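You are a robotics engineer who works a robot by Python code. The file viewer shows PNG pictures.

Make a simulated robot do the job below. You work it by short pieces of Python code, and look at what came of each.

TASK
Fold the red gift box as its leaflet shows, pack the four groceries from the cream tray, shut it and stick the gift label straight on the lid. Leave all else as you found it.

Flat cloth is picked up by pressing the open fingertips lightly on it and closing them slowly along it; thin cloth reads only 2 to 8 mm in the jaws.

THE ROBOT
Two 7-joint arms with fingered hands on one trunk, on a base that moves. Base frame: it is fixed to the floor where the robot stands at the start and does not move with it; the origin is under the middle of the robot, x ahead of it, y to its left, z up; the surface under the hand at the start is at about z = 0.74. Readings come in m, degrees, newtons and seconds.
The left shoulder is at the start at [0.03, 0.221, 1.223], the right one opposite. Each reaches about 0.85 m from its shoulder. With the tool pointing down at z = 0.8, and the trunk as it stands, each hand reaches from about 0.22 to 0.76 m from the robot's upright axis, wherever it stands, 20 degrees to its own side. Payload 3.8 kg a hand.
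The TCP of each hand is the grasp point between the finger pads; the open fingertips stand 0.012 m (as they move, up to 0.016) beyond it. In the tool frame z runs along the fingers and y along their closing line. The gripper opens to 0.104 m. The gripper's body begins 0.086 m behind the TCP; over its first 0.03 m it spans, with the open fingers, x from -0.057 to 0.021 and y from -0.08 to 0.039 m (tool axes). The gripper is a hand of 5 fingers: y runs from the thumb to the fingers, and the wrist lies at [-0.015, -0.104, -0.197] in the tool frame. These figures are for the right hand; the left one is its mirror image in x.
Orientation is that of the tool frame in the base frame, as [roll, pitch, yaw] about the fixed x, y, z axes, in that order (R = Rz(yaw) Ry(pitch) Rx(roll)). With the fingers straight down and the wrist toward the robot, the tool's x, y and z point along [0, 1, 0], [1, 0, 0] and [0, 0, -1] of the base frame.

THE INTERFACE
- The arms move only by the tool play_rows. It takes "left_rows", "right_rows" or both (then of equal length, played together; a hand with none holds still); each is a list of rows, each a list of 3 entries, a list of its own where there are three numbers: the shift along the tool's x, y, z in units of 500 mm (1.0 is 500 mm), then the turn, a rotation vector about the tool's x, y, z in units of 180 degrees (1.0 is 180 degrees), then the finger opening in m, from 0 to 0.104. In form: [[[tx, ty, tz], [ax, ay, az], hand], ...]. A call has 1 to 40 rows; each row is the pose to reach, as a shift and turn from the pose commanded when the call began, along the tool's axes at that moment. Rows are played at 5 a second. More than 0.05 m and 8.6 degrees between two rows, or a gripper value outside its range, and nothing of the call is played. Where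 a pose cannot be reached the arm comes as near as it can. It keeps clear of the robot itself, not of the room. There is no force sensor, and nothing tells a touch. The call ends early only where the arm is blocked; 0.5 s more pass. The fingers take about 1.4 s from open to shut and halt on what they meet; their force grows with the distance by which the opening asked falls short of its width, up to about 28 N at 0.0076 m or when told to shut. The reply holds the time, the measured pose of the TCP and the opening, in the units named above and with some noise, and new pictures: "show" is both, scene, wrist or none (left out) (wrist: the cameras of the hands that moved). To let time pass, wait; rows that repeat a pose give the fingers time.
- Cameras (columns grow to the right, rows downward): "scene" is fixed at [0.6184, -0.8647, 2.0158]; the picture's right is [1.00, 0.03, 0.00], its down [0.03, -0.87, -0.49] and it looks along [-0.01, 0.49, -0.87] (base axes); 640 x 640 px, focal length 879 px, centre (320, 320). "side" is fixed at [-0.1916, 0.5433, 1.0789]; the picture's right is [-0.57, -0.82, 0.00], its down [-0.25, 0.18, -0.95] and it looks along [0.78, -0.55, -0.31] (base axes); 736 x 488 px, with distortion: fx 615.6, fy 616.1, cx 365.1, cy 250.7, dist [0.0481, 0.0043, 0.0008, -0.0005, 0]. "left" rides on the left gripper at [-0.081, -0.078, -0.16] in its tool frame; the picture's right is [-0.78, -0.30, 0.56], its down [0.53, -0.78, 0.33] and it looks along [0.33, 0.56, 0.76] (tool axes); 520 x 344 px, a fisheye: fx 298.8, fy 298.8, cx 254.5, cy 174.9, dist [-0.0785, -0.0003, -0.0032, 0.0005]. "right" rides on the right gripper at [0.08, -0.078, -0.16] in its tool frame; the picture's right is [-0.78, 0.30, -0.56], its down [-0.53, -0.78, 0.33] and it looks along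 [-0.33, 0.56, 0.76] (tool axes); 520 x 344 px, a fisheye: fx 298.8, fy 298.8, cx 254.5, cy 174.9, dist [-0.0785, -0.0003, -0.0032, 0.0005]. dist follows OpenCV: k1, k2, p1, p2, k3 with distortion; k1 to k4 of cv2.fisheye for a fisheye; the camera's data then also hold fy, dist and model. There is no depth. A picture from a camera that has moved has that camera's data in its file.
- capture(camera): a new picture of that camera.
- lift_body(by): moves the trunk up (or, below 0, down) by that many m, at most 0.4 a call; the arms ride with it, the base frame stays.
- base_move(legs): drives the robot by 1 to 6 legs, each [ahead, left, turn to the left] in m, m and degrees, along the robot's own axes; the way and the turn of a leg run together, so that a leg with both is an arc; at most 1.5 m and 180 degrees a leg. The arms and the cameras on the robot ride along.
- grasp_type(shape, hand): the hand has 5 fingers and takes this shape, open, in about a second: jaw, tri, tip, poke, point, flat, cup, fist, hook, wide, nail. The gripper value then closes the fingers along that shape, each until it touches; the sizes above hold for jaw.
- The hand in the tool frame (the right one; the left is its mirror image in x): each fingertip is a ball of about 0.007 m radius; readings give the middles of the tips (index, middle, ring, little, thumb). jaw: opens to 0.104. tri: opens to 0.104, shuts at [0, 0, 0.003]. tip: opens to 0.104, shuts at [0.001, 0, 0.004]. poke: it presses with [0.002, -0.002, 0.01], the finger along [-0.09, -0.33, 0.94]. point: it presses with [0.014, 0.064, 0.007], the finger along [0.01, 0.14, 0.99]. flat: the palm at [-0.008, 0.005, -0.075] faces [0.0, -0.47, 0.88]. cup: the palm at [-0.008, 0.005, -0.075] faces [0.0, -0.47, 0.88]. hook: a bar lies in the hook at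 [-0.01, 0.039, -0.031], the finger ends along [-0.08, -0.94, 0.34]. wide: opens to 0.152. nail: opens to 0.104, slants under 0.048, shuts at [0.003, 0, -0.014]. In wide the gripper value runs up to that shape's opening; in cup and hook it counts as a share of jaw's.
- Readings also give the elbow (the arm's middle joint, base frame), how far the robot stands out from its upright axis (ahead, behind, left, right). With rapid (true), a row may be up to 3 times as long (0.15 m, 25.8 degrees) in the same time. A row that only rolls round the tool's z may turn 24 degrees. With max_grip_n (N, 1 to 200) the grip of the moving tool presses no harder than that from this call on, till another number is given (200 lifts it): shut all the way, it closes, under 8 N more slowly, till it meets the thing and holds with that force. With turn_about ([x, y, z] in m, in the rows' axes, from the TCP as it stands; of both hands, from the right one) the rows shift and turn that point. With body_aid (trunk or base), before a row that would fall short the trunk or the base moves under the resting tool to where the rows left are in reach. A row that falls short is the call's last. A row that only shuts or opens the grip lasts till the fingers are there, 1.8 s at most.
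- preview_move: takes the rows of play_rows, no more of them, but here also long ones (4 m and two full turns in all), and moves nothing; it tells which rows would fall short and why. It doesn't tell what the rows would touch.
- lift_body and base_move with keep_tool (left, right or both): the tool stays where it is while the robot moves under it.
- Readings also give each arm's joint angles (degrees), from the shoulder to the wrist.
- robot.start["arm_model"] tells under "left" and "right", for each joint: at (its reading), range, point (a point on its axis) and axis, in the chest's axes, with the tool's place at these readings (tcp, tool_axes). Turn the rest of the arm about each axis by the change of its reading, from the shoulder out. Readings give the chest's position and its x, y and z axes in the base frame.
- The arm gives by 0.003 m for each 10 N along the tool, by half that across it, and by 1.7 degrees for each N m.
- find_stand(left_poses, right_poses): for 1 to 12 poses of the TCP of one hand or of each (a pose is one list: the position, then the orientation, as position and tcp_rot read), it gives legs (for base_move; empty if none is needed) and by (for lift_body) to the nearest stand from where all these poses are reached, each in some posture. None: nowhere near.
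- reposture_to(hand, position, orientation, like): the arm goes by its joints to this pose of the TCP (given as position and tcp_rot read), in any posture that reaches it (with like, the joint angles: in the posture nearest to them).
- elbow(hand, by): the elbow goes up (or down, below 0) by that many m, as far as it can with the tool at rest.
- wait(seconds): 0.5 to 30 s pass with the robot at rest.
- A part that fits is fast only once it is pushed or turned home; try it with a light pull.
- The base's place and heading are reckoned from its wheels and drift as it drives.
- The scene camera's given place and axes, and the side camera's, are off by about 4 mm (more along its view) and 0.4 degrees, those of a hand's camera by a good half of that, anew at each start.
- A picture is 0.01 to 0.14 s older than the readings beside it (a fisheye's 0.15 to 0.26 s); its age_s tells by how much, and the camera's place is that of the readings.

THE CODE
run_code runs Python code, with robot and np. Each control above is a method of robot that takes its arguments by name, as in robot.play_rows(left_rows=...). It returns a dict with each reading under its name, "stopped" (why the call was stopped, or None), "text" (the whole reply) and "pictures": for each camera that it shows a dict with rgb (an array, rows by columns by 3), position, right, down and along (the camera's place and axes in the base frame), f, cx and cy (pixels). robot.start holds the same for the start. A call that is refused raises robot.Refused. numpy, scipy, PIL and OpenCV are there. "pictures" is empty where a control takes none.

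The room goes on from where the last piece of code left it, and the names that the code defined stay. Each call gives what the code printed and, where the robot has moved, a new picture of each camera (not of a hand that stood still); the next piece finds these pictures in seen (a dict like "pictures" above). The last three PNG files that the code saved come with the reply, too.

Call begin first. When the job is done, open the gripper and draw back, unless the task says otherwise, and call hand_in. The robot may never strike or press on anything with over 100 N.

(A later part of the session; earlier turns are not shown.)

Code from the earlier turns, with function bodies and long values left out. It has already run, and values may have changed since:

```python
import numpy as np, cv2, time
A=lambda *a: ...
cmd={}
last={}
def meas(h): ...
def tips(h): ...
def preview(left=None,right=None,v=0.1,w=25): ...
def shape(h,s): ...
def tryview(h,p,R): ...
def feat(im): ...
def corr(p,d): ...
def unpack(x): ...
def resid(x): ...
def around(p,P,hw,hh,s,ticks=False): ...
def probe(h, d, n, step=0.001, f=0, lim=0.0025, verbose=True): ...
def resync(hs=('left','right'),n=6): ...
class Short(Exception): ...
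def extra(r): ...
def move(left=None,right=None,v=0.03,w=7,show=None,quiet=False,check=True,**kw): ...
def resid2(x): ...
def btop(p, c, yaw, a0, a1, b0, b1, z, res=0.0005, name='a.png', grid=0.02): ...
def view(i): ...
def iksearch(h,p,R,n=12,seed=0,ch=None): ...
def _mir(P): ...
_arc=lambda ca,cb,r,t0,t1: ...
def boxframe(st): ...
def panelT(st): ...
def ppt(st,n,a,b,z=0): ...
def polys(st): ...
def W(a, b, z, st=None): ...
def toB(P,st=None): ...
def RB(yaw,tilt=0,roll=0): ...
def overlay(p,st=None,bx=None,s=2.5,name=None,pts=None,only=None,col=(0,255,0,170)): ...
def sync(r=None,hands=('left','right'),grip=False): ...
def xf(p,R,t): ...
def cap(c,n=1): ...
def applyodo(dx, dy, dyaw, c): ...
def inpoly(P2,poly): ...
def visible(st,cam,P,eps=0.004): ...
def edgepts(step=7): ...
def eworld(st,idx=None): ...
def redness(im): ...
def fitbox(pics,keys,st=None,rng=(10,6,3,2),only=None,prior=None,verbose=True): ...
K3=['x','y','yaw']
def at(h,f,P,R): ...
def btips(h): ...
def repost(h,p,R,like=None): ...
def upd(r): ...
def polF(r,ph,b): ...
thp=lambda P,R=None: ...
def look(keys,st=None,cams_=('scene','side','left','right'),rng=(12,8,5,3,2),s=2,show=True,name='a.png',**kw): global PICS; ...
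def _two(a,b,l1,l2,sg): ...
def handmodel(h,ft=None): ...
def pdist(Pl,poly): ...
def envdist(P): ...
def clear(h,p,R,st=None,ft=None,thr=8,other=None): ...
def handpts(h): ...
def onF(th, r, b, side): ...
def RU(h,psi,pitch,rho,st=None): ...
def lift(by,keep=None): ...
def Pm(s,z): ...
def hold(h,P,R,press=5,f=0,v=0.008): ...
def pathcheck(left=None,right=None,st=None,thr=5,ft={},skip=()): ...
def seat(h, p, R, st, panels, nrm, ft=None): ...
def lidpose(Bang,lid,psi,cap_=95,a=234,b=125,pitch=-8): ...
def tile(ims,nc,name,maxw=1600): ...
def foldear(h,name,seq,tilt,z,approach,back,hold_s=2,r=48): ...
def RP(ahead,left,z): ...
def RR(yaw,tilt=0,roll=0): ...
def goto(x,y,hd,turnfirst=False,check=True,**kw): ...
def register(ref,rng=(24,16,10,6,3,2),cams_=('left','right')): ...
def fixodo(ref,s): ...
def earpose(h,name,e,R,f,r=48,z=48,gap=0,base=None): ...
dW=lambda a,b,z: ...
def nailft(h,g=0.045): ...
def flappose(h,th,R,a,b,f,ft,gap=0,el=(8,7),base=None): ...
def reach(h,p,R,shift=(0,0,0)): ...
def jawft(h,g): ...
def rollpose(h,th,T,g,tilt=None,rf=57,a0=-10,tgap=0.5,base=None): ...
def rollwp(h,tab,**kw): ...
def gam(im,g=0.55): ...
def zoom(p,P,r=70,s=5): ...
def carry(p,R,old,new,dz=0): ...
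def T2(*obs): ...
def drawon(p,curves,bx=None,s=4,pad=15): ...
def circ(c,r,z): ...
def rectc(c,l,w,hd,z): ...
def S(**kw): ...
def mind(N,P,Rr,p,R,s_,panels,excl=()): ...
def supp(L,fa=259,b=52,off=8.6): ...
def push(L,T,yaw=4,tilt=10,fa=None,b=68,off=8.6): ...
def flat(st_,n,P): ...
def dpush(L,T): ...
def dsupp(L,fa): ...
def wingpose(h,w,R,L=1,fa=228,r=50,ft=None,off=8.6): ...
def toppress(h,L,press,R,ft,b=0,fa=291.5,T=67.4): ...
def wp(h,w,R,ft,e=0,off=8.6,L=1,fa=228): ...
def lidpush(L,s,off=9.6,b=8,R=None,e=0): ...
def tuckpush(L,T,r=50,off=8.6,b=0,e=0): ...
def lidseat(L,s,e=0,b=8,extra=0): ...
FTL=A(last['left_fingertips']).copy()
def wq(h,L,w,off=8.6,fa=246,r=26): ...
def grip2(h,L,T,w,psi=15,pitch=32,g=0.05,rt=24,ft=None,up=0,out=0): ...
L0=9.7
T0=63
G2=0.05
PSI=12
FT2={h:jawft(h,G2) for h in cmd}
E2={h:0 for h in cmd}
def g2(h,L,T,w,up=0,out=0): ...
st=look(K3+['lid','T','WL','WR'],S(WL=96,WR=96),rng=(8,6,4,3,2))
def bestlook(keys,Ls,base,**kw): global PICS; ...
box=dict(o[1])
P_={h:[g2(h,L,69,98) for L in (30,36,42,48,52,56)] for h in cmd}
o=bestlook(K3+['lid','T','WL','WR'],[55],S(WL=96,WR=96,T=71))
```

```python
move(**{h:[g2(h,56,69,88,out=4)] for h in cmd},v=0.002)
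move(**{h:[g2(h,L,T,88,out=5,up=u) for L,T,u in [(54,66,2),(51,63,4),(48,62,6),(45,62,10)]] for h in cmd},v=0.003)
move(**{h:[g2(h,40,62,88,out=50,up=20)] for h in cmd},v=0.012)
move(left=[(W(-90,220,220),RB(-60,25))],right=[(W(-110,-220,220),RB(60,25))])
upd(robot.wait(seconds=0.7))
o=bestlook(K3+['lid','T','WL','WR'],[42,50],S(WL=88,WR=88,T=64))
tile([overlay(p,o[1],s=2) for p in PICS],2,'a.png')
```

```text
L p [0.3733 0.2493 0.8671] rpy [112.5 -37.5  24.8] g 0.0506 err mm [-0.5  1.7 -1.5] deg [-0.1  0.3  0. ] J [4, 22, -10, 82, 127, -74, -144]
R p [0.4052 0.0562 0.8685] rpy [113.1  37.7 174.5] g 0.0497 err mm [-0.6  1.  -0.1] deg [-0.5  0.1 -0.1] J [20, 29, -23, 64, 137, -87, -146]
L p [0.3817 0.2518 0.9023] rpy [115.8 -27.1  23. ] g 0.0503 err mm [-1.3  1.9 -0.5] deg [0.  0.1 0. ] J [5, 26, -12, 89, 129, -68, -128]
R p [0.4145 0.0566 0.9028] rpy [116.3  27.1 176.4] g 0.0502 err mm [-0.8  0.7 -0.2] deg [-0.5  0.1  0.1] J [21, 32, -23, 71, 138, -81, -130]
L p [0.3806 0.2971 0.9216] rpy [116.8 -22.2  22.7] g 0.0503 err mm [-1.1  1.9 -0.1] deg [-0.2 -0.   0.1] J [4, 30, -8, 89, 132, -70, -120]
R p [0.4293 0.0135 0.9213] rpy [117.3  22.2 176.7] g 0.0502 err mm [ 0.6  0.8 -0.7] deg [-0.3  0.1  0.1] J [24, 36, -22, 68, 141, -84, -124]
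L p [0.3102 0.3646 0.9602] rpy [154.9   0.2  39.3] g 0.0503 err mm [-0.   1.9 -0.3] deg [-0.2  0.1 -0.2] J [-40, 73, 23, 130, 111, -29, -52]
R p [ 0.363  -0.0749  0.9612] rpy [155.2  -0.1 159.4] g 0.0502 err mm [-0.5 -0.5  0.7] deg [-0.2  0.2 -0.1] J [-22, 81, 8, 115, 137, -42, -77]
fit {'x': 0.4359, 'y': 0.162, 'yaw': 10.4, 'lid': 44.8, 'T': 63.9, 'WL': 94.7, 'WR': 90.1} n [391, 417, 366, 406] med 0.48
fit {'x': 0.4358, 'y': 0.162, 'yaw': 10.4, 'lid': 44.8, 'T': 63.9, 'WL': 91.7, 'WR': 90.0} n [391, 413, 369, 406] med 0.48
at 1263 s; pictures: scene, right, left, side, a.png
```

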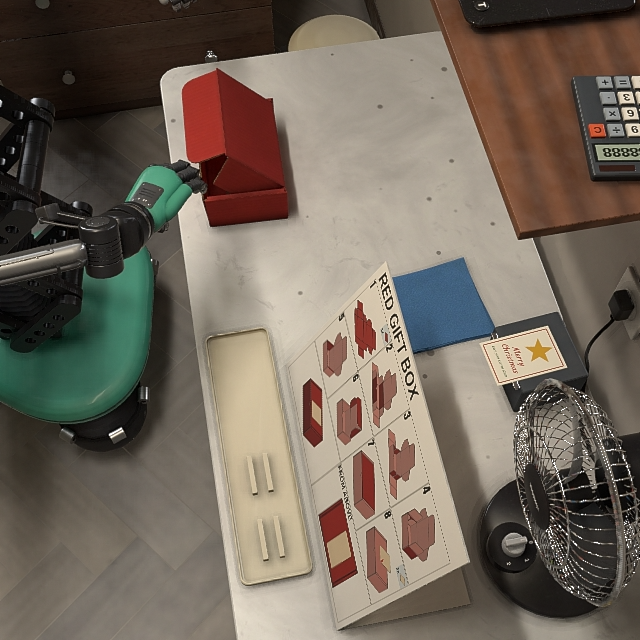

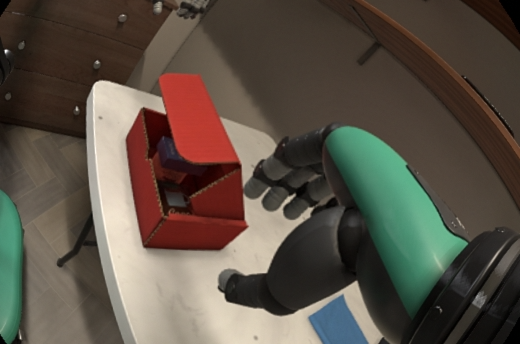

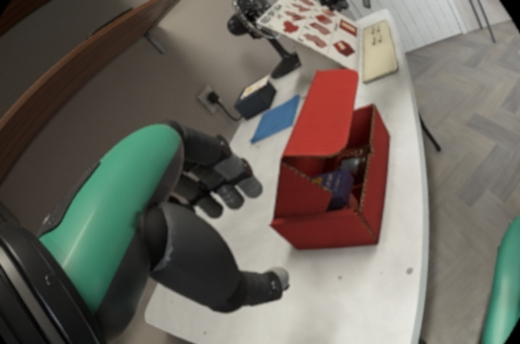

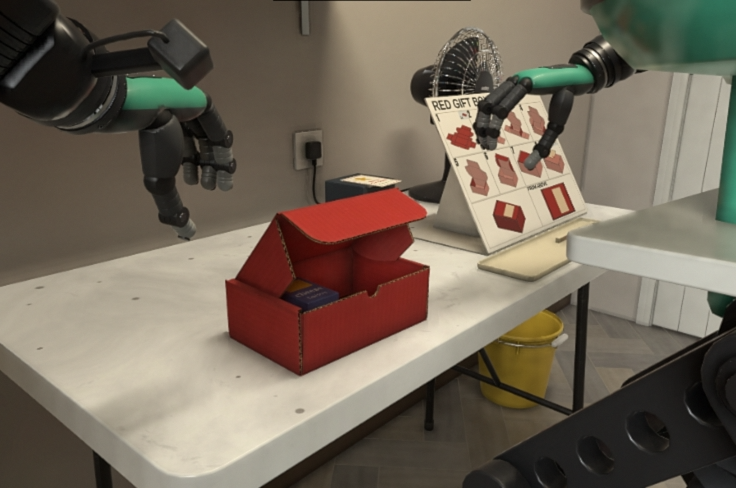

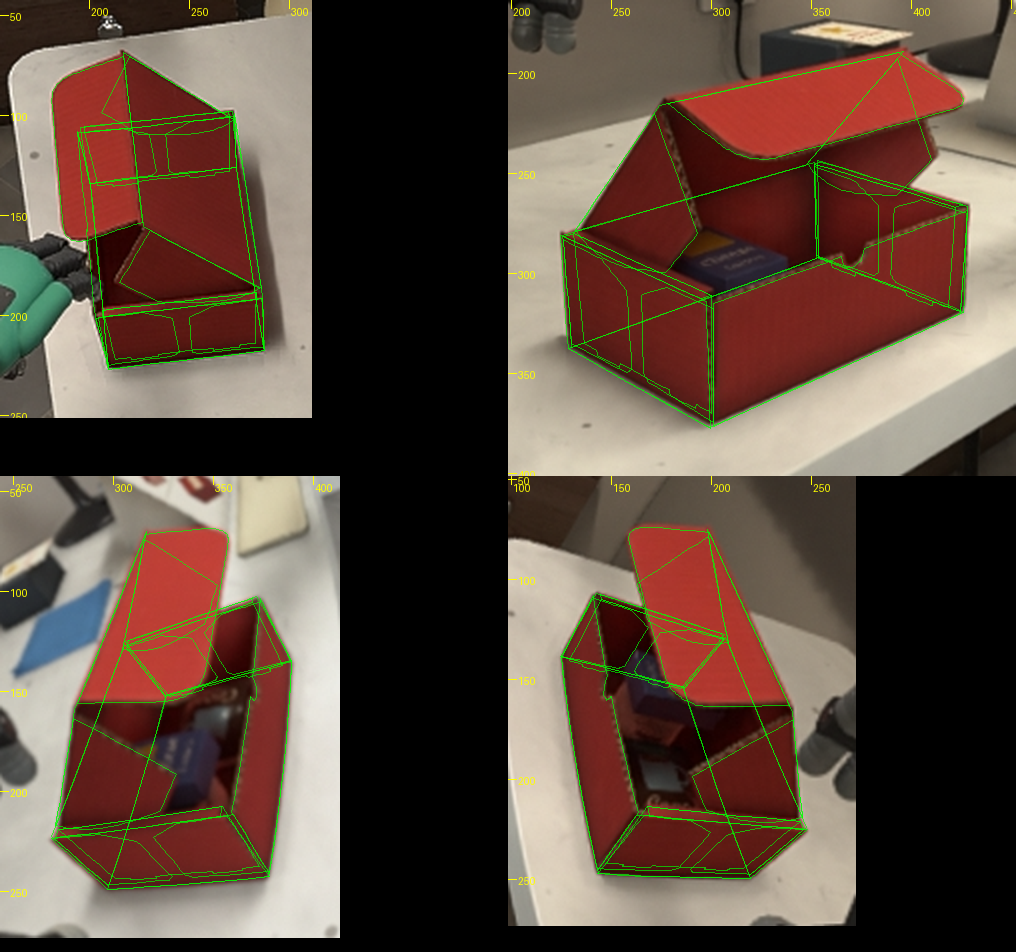

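```python
box=dict(o[1]); box.update(WL=90,WR=90,yaw=10.1,y=0.1612)
shape('right','point'); move(right=[(cmd['right'][0]+A(0,0,0.002),)],quiet=True); FTQ=A(last['right_fingertips']).copy()
RLd=RB(-35,0)
for L,s in [(45,62),(60,54),(91,100)]:
    p,R=lidpush(L,s,b=0); print(L,s,reach('left',p,R),clear('left',p,R,S(lid=L),FTL,thr=12))
for nm,R in [('RB',RB(25,30)),('RU',RU('right',45,20,0)),('RU2',RU('right',35,25,-20)),('RB50',RB(50,35))]:
    RT=R
    for L,T in [(52,64),(60,105),(64,104)]:
        p,R=tuckpush(L,T,b=-5); s_=S(lid=L,T=T)
        print(nm,L,T,np.round(toB(p+R@A(0,-0.104,-0.197))),reach('right',p,R),clear('right',p,R,s_,FTQ,thr=20,other=lidpush(L,55)))
```

```text
45 62 ([-64, 145, 34, 106, 162, 10, -41], 0.1418) lid:thtip+0,th2+5
60 54 ([-64, 145, 33, 107, 162, 12, -41], 0.145) lid:thtip+0,th2+10
91 100 ([-64, 145, 30, 114, 162, 18, -42], 0.1428) lid:thtip+0,indextip+1,middletip+1
RB 52 64 [-296. -119.  235.] ([14, 59, -63, 130, 148, 36, -104], 0.0) T:indextip+0,index2+15
RB 60 105 [-280. -119.  187.] ([31, 57, -83, 120, 137, 37, -86], 0.0) F:indextip+17 | T:indextip+0,index2+9
RB 64 104 [-282. -119.  178.] ([29, 56, -82, 118, 135, 36, -85], 0.0) F:indextip+8 | T:indextip+0,index2+8
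RU 52 64 [-333.  -22.  203.] ([-32, 7, -31, 121, 114, 22, -46], 0.0) T:indextip+0,index2+8
RU 60 105 [-317.  -22.  155.] ([-35, -10, -19, 110, 113, 3, -56], 0.0001) F:indextip+17 | T:indextip+0,index2+10
RU 64 104 [-319.  -22.  146.] ([-36, -14, -17, 109, 115, -1, -60], 0.0001) F:indextip+8,index2+11 | T:indextip+0,index2+10
RU2 52 64 [-325.  -88.  168.] ([-31, 14, -22, 118, 127, -1, -69], 0.0) T:indextip+0,index2+8,middle1+16
RU2 60 105 [-309.  -88.  120.] ([-27, 7, -18, 106, 133, -9, -79], 0.0) F:indextip+17 | T:indextip+0,index2+8
RU2 64 104 [-311.  -88.  111.] ([-28, 6, -17, 104, 134, -11, -81], 0.0001) F:indextip+8,index2+13 | T:indextip+0,index2+7
RB50 52 64 [-232. -204.  214.] ([6, 57, -41, 116, 109, -11, -69], 0.0001) T:indextip+0,ring1+7,little1+8
RB50 60 105 [-216. -204.  166.] ([3, 46, -37, 105, 113, -18, -82], 0.0) F:indextip+17,little2+19,ring2+19 | lid:little1+14,palm+16 | WR:little1+7,little2+8 | T:little1-7,little2-6,ring1-2
RB50 64 104 [-218. -204.  157.] ([2, 45, -36, 103, 114, -19, -85], 0.0) F:indextip+8,little2+11,littletip+12 | FR:little2+15,littletip+16 | lid:little1+13,palm+13 | WR:little1+7,little2+8 | T:little1-8,little2-7,ring1-2 | SR:little2+14,littletip+15 | MR:little2+14,littletip+15 | IR:little2+14,littletip+15
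at 1265 s; pictures: scene, right, side
```

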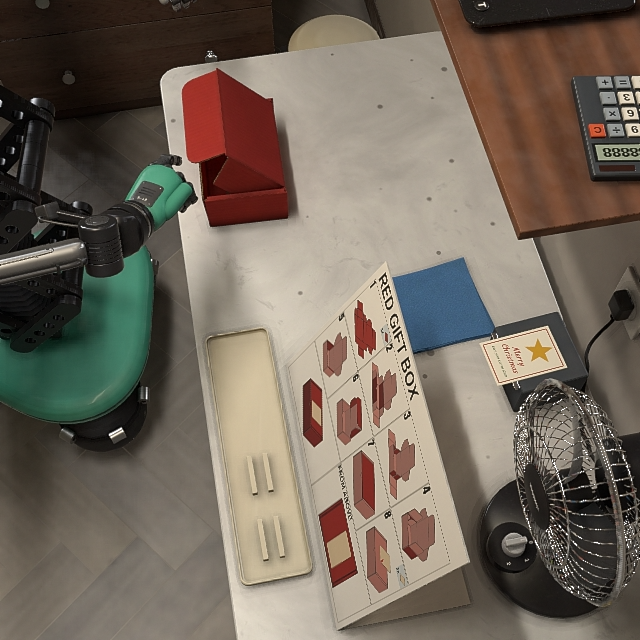

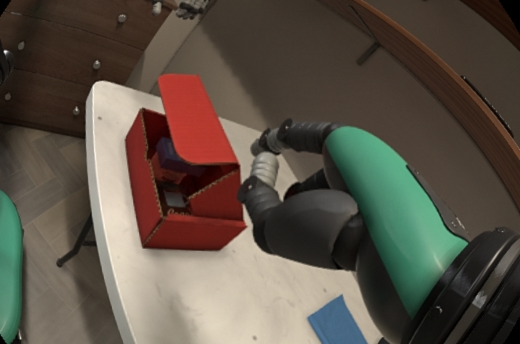

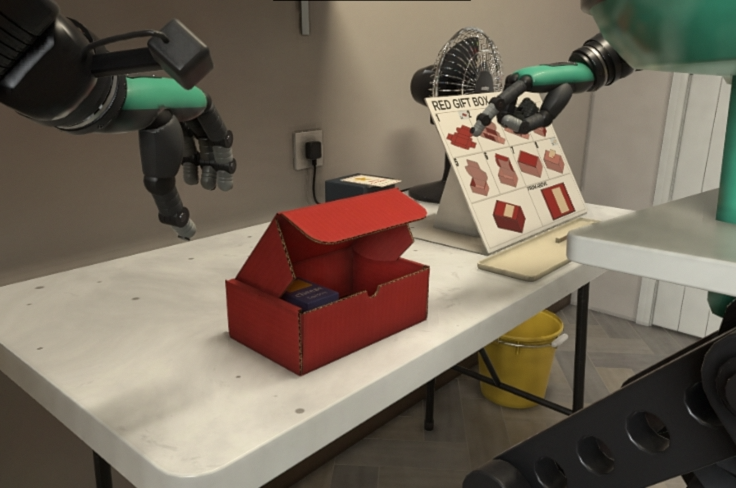

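```python
BP=-30
for psi,pitch in [(15,25),(25,25),(20,15)]:
    RT=RU('right',psi,pitch,0)
    for L,T in [(52,64),(60,105),(64,104)]:
        p,R=tuckpush(L,T,b=BP); s_=S(lid=L,T=T)
        print(psi,pitch,L,T,np.round(toB(p+R@A(0,-0.104,-0.197))),reach('right',p,R),clear('right',p,R,s_,FTQ,thr=20,other=lidpush(L,55,b=BP)))
RT=RU('right',22,22,0)
pl,_=lidpush(45,62,off=22,b=BP)
Lp=[(W(-40,190,260),RB(-45,5)),(W(60,40,250),RLd),(pl,RLd)]
pathcheck(left=Lp,ft={'left':FTL},thr=14); print(preview(left=Lp)['text'])
pr,_=tuckpush(45,64,off=30,b=BP)
Rp=[(pr+dW(-30,-110,30),RT),(pr+dW(-15,0,5),RT)]
pathcheck(right=Rp,ft={'right':FTQ},thr=14); print(preview(right=Rp+[tuckpush(52,64,b=BP),tuckpush(60,105,b=BP)])['text'])
```

```text
15 25 52 64 [-290. -165.  219.] ([-4, 58, -45, 125, 143, 14, -33], 0.0) T:indextip+0,index2+6,middle1+15
15 25 60 105 [-274. -165.  171.] ([-5, 49, -43, 114, 139, 7, -34], 0.0) F:indextip+17 | T:indextip+0,index2+3,index1+18
15 25 64 104 [-276. -165.  162.] ([-7, 47, -41, 113, 138, 5, -36], 0.0) F:indextip+7,index2+12 | T:indextip+0,index2+3,index1+17
25 25 52 64 [-310. -126.  219.] ([-14, 47, -38, 128, 143, 23, -43], 0.0001) T:indextip+0,index2+7,middle1+19
25 25 60 105 [-294. -126.  171.] ([-14, 39, -37, 117, 139, 16, -43], 0.0001) F:indextip+17 | T:indextip+0,index2+6
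25 25 64 104 [-296. -126.  162.] ([-16, 37, -35, 115, 139, 13, -45], 0.0001) F:indextip+7,index2+12 | T:indextip+0,index2+5
20 15 52 64 [-304. -155.  186.] ([-22, 39, -26, 121, 152, 1, -52], 0.0001) T:indextip+0,index2+4,index1+14
20 15 60 105 [-288. -155.  138.] ([-18, 32, -27, 109, 151, -6, -55], 0.0) F:indextip+17,index2+19 | T:indextip+0,index2+4,index1+19
20 15 64 104 [-290. -155.  129.] ([-19, 31, -27, 107, 151, -7, -56], 0.0) F:indextip+7,index2+9,index1+18 | T:indextip+0,index2+4,index1+19
check left {'lid': (12, 'thtip+12', '50/50')}
every row is in reach
left fingertips at the last pose, as now bent (base frame): [[0.537, 0.112, 0.876], [0.544, 0.127, 0.876], [0.552, 0.141, 0.88], [0.56, 0.154, 0.892], [0.481, 0.144, 0.877]]
check right {}
every row is in reach
right fingertips at the last pose, as now bent (base frame): [[0.375, 0.125, 0.84], [0.294, 0.077, 0.84], [0.289, 0.068, 0.828], [0.287, 0.06, 0.818], [0.339, 0.108, 0.854]]
at 1265 s; pictures: scene, side
```

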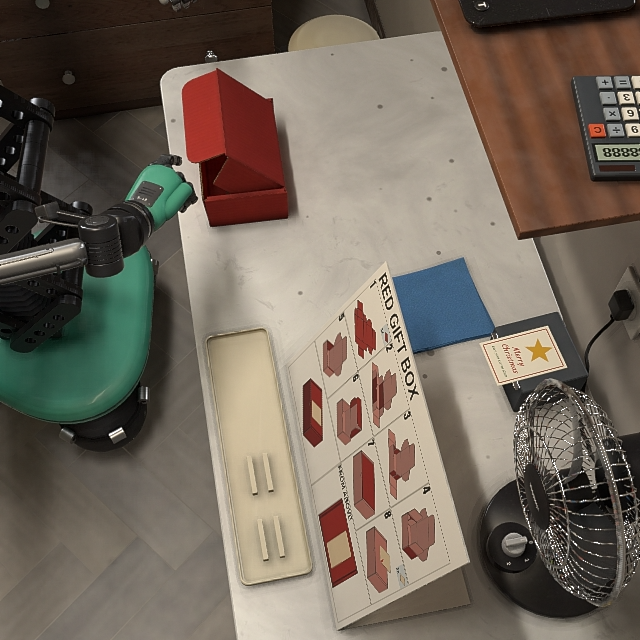

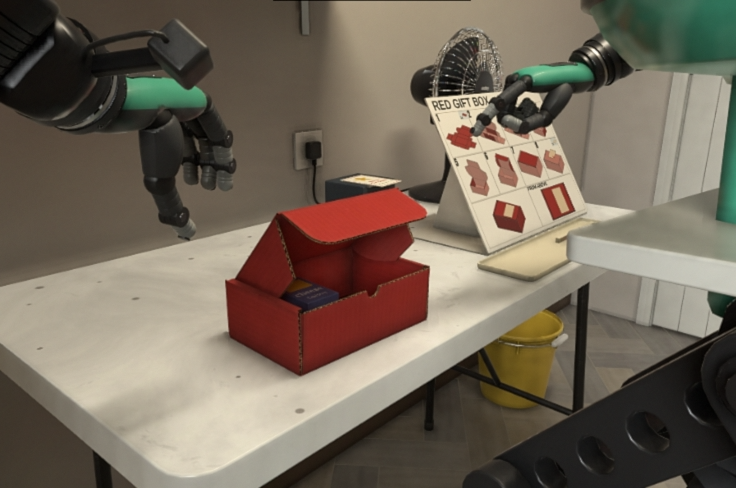

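```python
RT=RU('right',27,25,0)
move(left=Lp[:2]); move(left=Lp[2:],v=0.012)
FTL=A(last['left_fingertips']).copy(); eL=cmd['left'][0]-meas('left')[0]; print(eL,flat(box,'lid',tips('left')[4]))
move(left=[lidpush(L,s,b=BP,e=eL) for L,s in [(45,62),(49,60),(53,58)]],v=0.0015)
pr,_=tuckpush(53,64,r=55,off=26,b=BP)
Rp=[(pr+dW(-30,-110,30),RT),(pr+dW(-15,-10,5),RT)]
move(right=Rp); move(right=[(pr,RT)],v=0.008)
FTQ=A(last['right_fingertips']).copy(); eQ=cmd['right'][0]-meas('right')[0]; print(eQ)
upd(robot.wait(seconds=0.6))
st=look(K3+['lid','T'],S(lid=52),rng=(8,6,4,3,2))
print(flat(st,'lid',tips('left')[4]),flat(st,'T',tips('right')[0]))
```

```text
L p [0.4872 0.2129 0.9907] rpy [-179.8    0.2   65.1] g 0.0503 err mm [-0.7  1.8  0.2] deg [-0.1  0.3  0. ] J [53, 24, -46, 99, 41, -81, 21]
L p [0.5128 0.1267 0.8798] rpy [-179.9    0.2   65.1] g 0.0503 err mm [-0.9  1.2 -0.2] deg [-0.1  0.2  0. ] J [50, 10, -54, 79, 29, -66, 23]
[ 0.0009 -0.0012  0.0002] [206.7 -28.2 -20.6]
L p [0.5022 0.1234 0.8653] rpy [-179.8    0.2   65.1] g 0.0502 err mm [-0.7  1.7  1.4] deg [-0.1  0.3  0. ] J [48, 11, -55, 80, 27, -66, 24]
R p [0.2747 0.1169 0.892 ] rpy [179.2 -64.6  73.7] g 0.0961 err mm [1.2 1.4 0. ] deg [-0.5 -0.2 -0.1] J [-24, 47, -33, 134, 140, 25, -44]
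R p [0.2877 0.1285 0.8868] rpy [179.2 -64.6  73.7] g 0.0961 err mm [ 1.2  0.5 -0.2] deg [-0.5 -0.2 -0.1] J [-19, 46, -36, 132, 142, 26, -46]
[-0.0012 -0.0005  0.0002]
fit {'x': 0.4378, 'y': 0.1592, 'yaw': 9.8, 'lid': 51.8, 'T': 66.0} n [307, 408, 53, 182] med 0.48
[204.1 -26.9  -8.5] [336.  -28.  -25.5]
at 1280 s; pictures: scene, right, left, side, a.png
```

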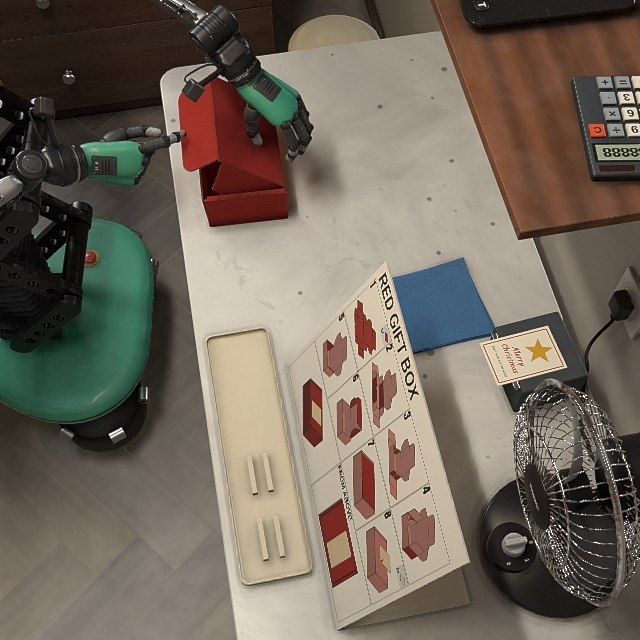

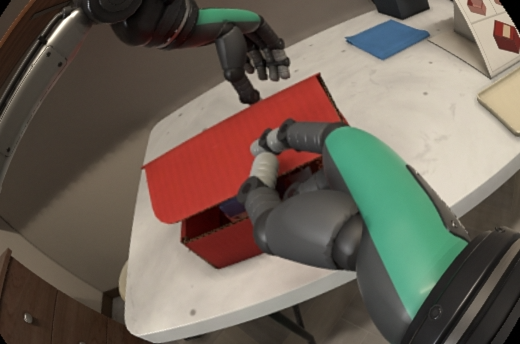

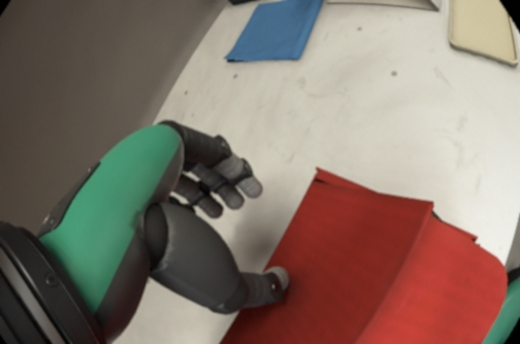

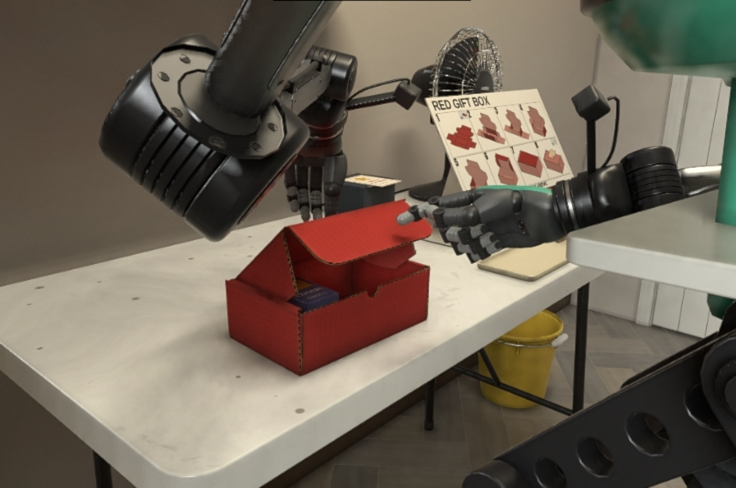

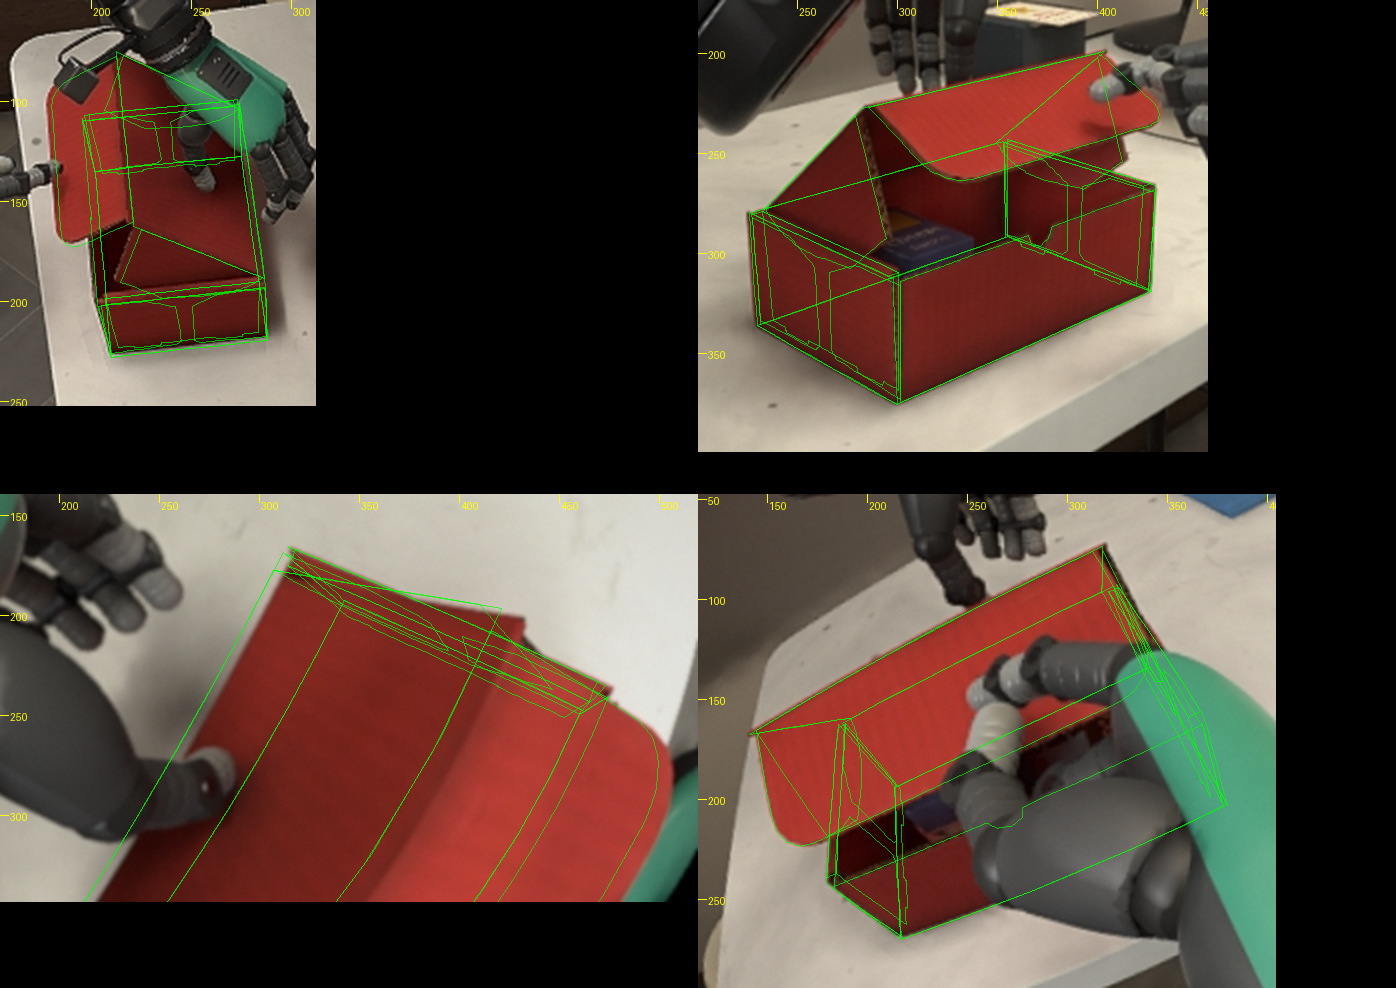

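```python
def tp(L,T,r): return tuckpush(L,T,r=r,b=BP,e=eQ)
move(right=[tp(52,64,54)],v=0.004)
seq=[(53.5,72,53.5,58),(54.5,80,53,57),(55.5,88,52.5,56),(56.5,96,52,55.5),(57.5,103,52,55)]
move(left=[lidpush(L+1,s,b=BP,e=eL) for L,T,r,s in seq],right=[tp(L,T,r) for L,T,r,s in seq],v=0.002)
upd(robot.wait(seconds=0.6))
st=look(K3+['lid','T'],S(lid=57,T=101),cams_=('scene','side','right'),rng=(8,6,4,3,2),s=3)
print(flat(st,'lid',tips('left')[4]),flat(st,'T',tips('right')[0]))
print('tip',np.round(toB(ppt(st,'T',347.5,0,-1.6))-toB(W(0,0,0,st)),1))
```

```text
R p [0.2963 0.1304 0.8733] rpy [179.2 -64.6  73.7] g 0.0961 err mm [ 1.5  1.2 -1.3] deg [-0.5 -0.2 -0.1] J [-18, 44, -37, 128, 142, 25, -45]
L p [0.501  0.1231 0.8594] rpy [-179.9    0.2   65.1] g 0.05 err mm [-0.5  1.6  1.2] deg [-0.1  0.2  0. ] J [48, 11, -55, 80, 27, -65, 24]
R p [0.3125 0.1328 0.8351] rpy [179.2 -64.8  73.6] g 0.0961 err mm [-0.6  0.5  1.6] deg [-0.3 -0.3 -0.2] J [-16, 38, -36, 119, 138, 19, -44]
fit {'x': 0.4426, 'y': 0.1599, 'yaw': 11.6, 'lid': 59.9, 'T': 94.4} n [241, 363, 194] med 0.48
[205.  -29.4  -9.1] [327.1 -23.7 -11. ]
tip [-76.5  -2.1  85.2]
at 1288 s; pictures: scene, right, left, side, a.png
```

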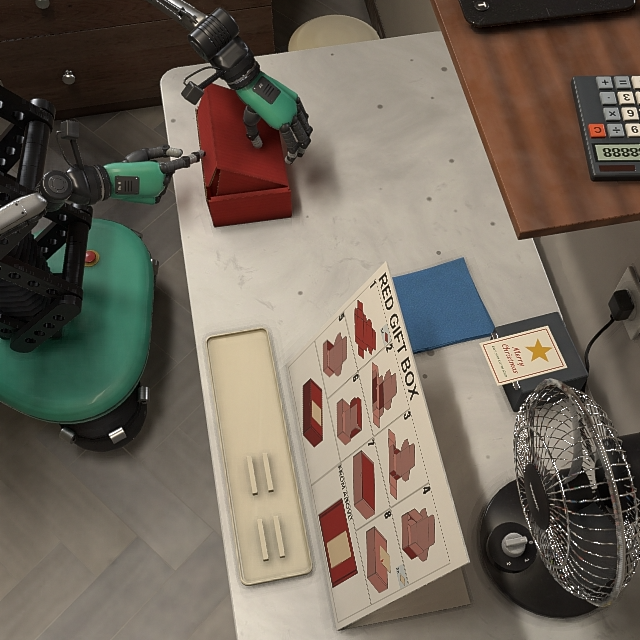

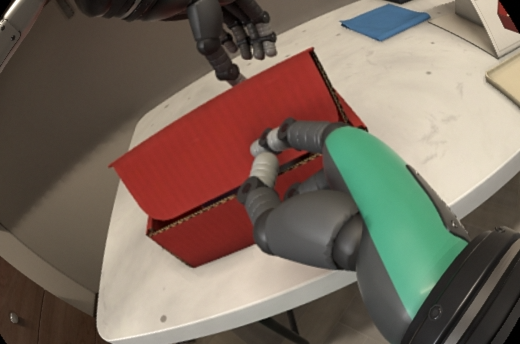

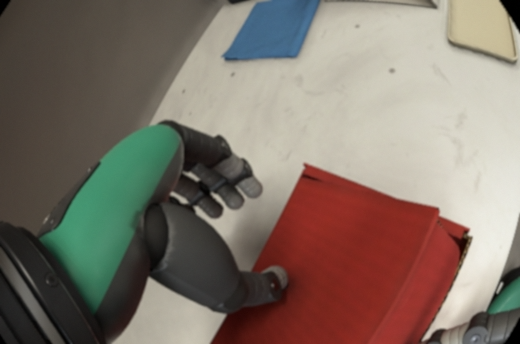

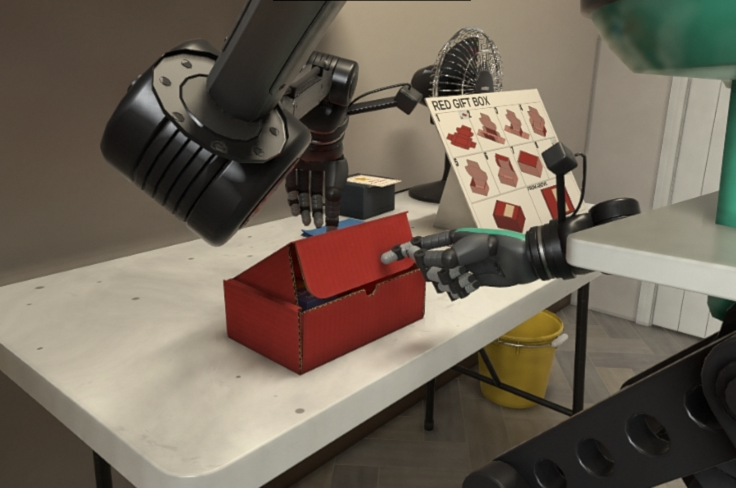

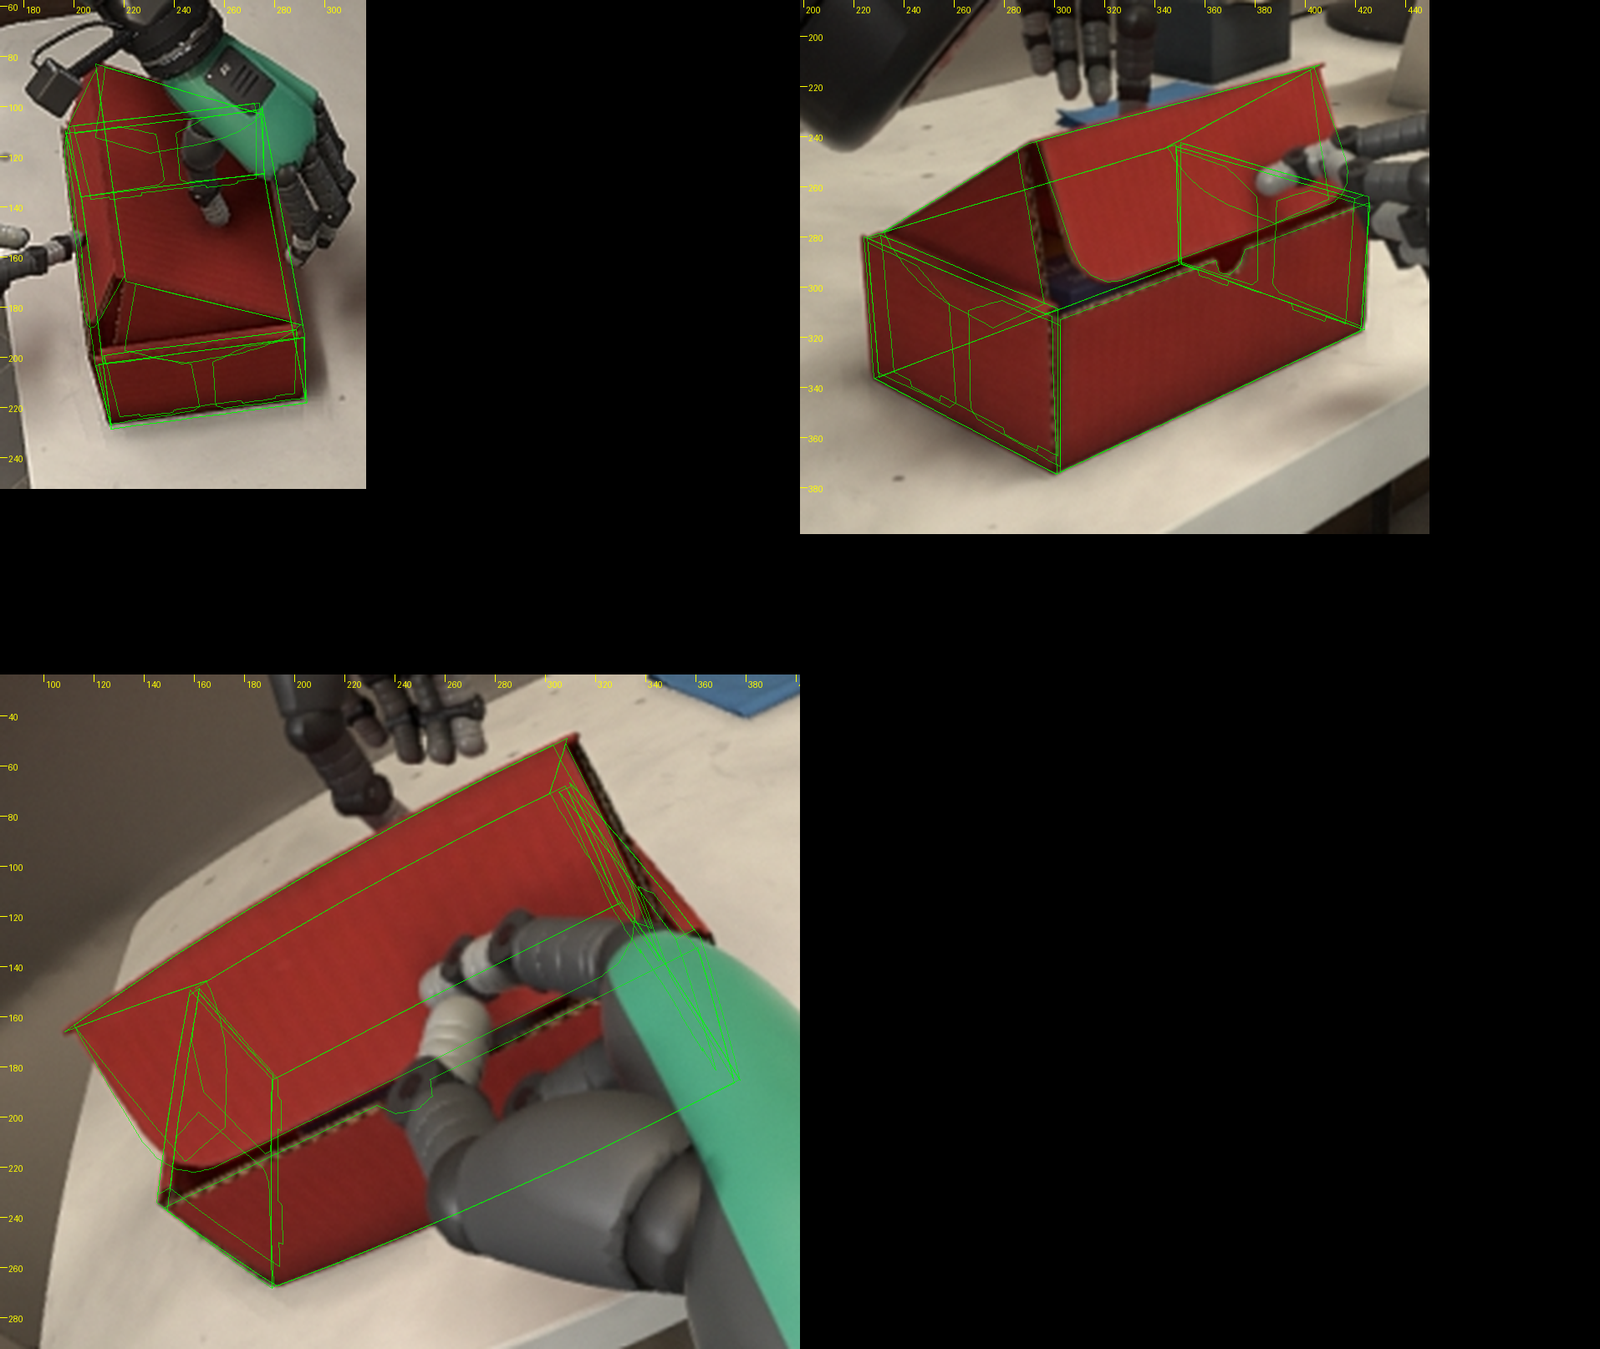

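```python
box=dict(st); box['x']-=0.001
th=cmd['left'][0]+cmd['left'][1]@FTL[4]
def lhand(yaw,tilt,g,thumb):
    R=RB(yaw,tilt); t=FTL[4]+A(0,-(g-0.05)/2,0); return (thumb-R@t,R,g)
Lp=[lhand(-18,-10,0.05,th),lhand(-6,-20,0.05,th),lhand(-4,-22,0.072,th),lhand(-3,-36,0.072,th)]
for p,R,g in Lp: print(np.round(toB(p+jawft('left',g)@R.T)).tolist(),reach('left',p,R),clear('left',p,R,box,jawft('left',g),thr=10))
print(preview(left=Lp)['text'])
```

```text
[[83.0, -55.0, 103.0], [89.0, -39.0, 102.0], [95.0, -25.0, 106.0], [103.0, -11.0, 118.0], [26.0, -30.0, 115.0]] ([51, 3, -53, 70, 22, -77, 38], 0.0) lid:thtip+0
[[84.0, -42.0, 92.0], [86.0, -26.0, 91.0], [90.0, -10.0, 95.0], [97.0, 5.0, 106.0], [26.0, -30.0, 115.0]] ([55, -3, -50, 57, 24, -84, 44], 0.0002) lid:thtip+0
[[104.0, -42.0, 81.0], [106.0, -25.0, 81.0], [109.0, -9.0, 84.0], [116.0, 6.0, 95.0], [26.0, -30.0, 115.0]] ([58, -5, -49, 49, 25, -82, 43], 0.0) lid:thtip+0
[[94.0, -40.0, 63.0], [95.0, -23.0, 63.0], [99.0, -7.0, 65.0], [108.0, 8.0, 74.0], [26.0, -30.0, 114.0]] ([68, -14, -46, 21, 34, -81, 34], 0.0109) lid:thtip+0
every row is in reach
left fingertips at the last pose, as now bent (base frame): [[0.53, 0.144, 0.81], [0.527, 0.16, 0.809], [0.528, 0.177, 0.812], [0.534, 0.193, 0.821], [0.478, 0.142, 0.848]]
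at 1288 s; pictures: scene, side
```

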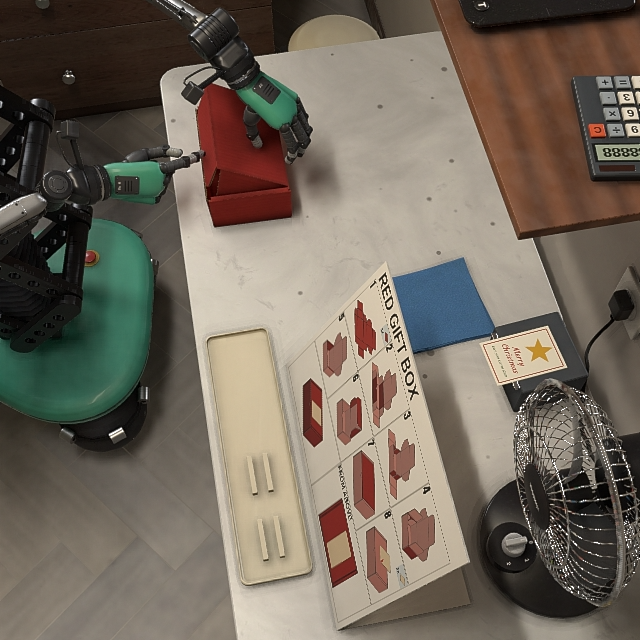

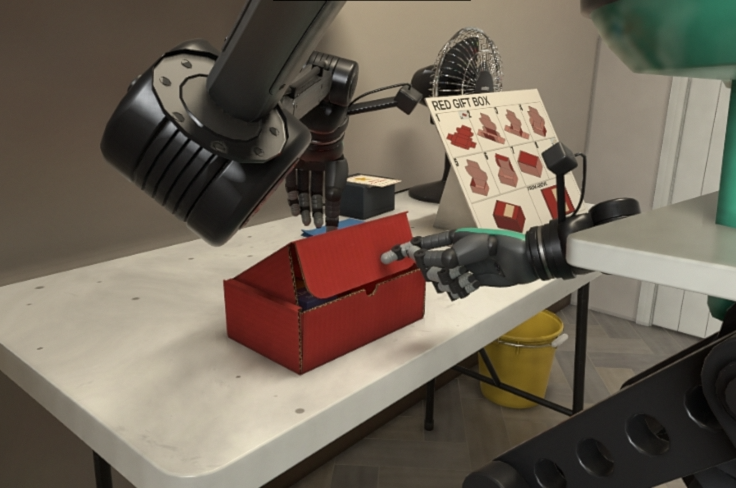

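```python
fL=flat(box,'lid',cmd['left'][0]+cmd['left'][1]@FTL[4]); fR=flat(box,'T',cmd['right'][0]+cmd['right'][1]@FTQ[0]); print(fL,fR)
def lp(L,s): return (ppt(S(lid=L),'lid',144+s,fL[1],fL[2])-RLd@FTL[4],RLd)
def tp(L,T,r): return (ppt(S(lid=L,T=T),'T',278.5+r,fR[1],fR[2])-RT@FTQ[0],RT)
r0=fR[0]-278.5
move(right=[tp(59,86,r0+1),tp(58,76,r0+2)],v=0.003)
move(left=[lp(57,fL[0]-144),lp(56,50),lp(56,40)],v=0.003)
seq=[(57,82,r0+2),(57.5,88,r0+2),(58,95,r0+2),(58.5,102,r0+2)]
move(left=[lp(L,40) for L,T,r in seq],right=[tp(L,T,r) for L,T,r in seq],v=0.002)
upd(robot.wait(seconds=0.6))
st=look(K3+['lid','T'],S(lid=58,T=101),cams_=('scene','side','right'),rng=(8,6,4,3,2),s=3)
print(flat(st,'lid',tips('left')[4]),flat(st,'T',tips('right')[0]))
print('tip',flat(st,'base',ppt(st,'T',347.5,0,-1.6)),'wall',flat(st,'base',ppt(st,'F',-143.5,50,1.6)))
```

```text
[203.6 -29.8  -8.2] [328.8 -26.   -9.2]
R p [0.3012 0.1293 0.8486] rpy [179.2 -64.8  73.8] g 0.0 err mm [-0.7 -0.8 -0.6] deg [-0.3 -0.3  0. ] J [-18, 40, -36, 123, 139, 21, -44]
L p [0.5187 0.1267 0.8509] rpy [-180.     0.2   65.1] g 0.0505 err mm [-1.1  1.5  0.9] deg [-0.2  0.1  0. ] J [49, 9, -55, 74, 28, -62, 22]
L p [0.5169 0.1264 0.8495] rpy [-179.9    0.2   65.1] g 0.0502 err mm [-1.7  1.4  0.7] deg [-0.1  0.2  0. ] J [49, 9, -55, 74, 28, -62, 22]
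R p [0.3189 0.1326 0.8316] rpy [178.4 -64.7  74.3] g 0.096 err mm [ 0.4 -0.9  0.3] deg [-0.5 -0.6 -0.2] J [-15, 38, -37, 118, 138, 18, -44]
fit {'x': 0.4481, 'y': 0.1627, 'yaw': 12.4, 'lid': 62.4, 'T': 93.1} n [235, 343, 169] med 0.38
[191.3 -30.6  -9.9] [323.7 -26.6 -10.8]
tip [-78.2   0.   77.8] wall [-71.1  50.   74. ]
at 1296 s; pictures: scene, right, left, side, a.png
```

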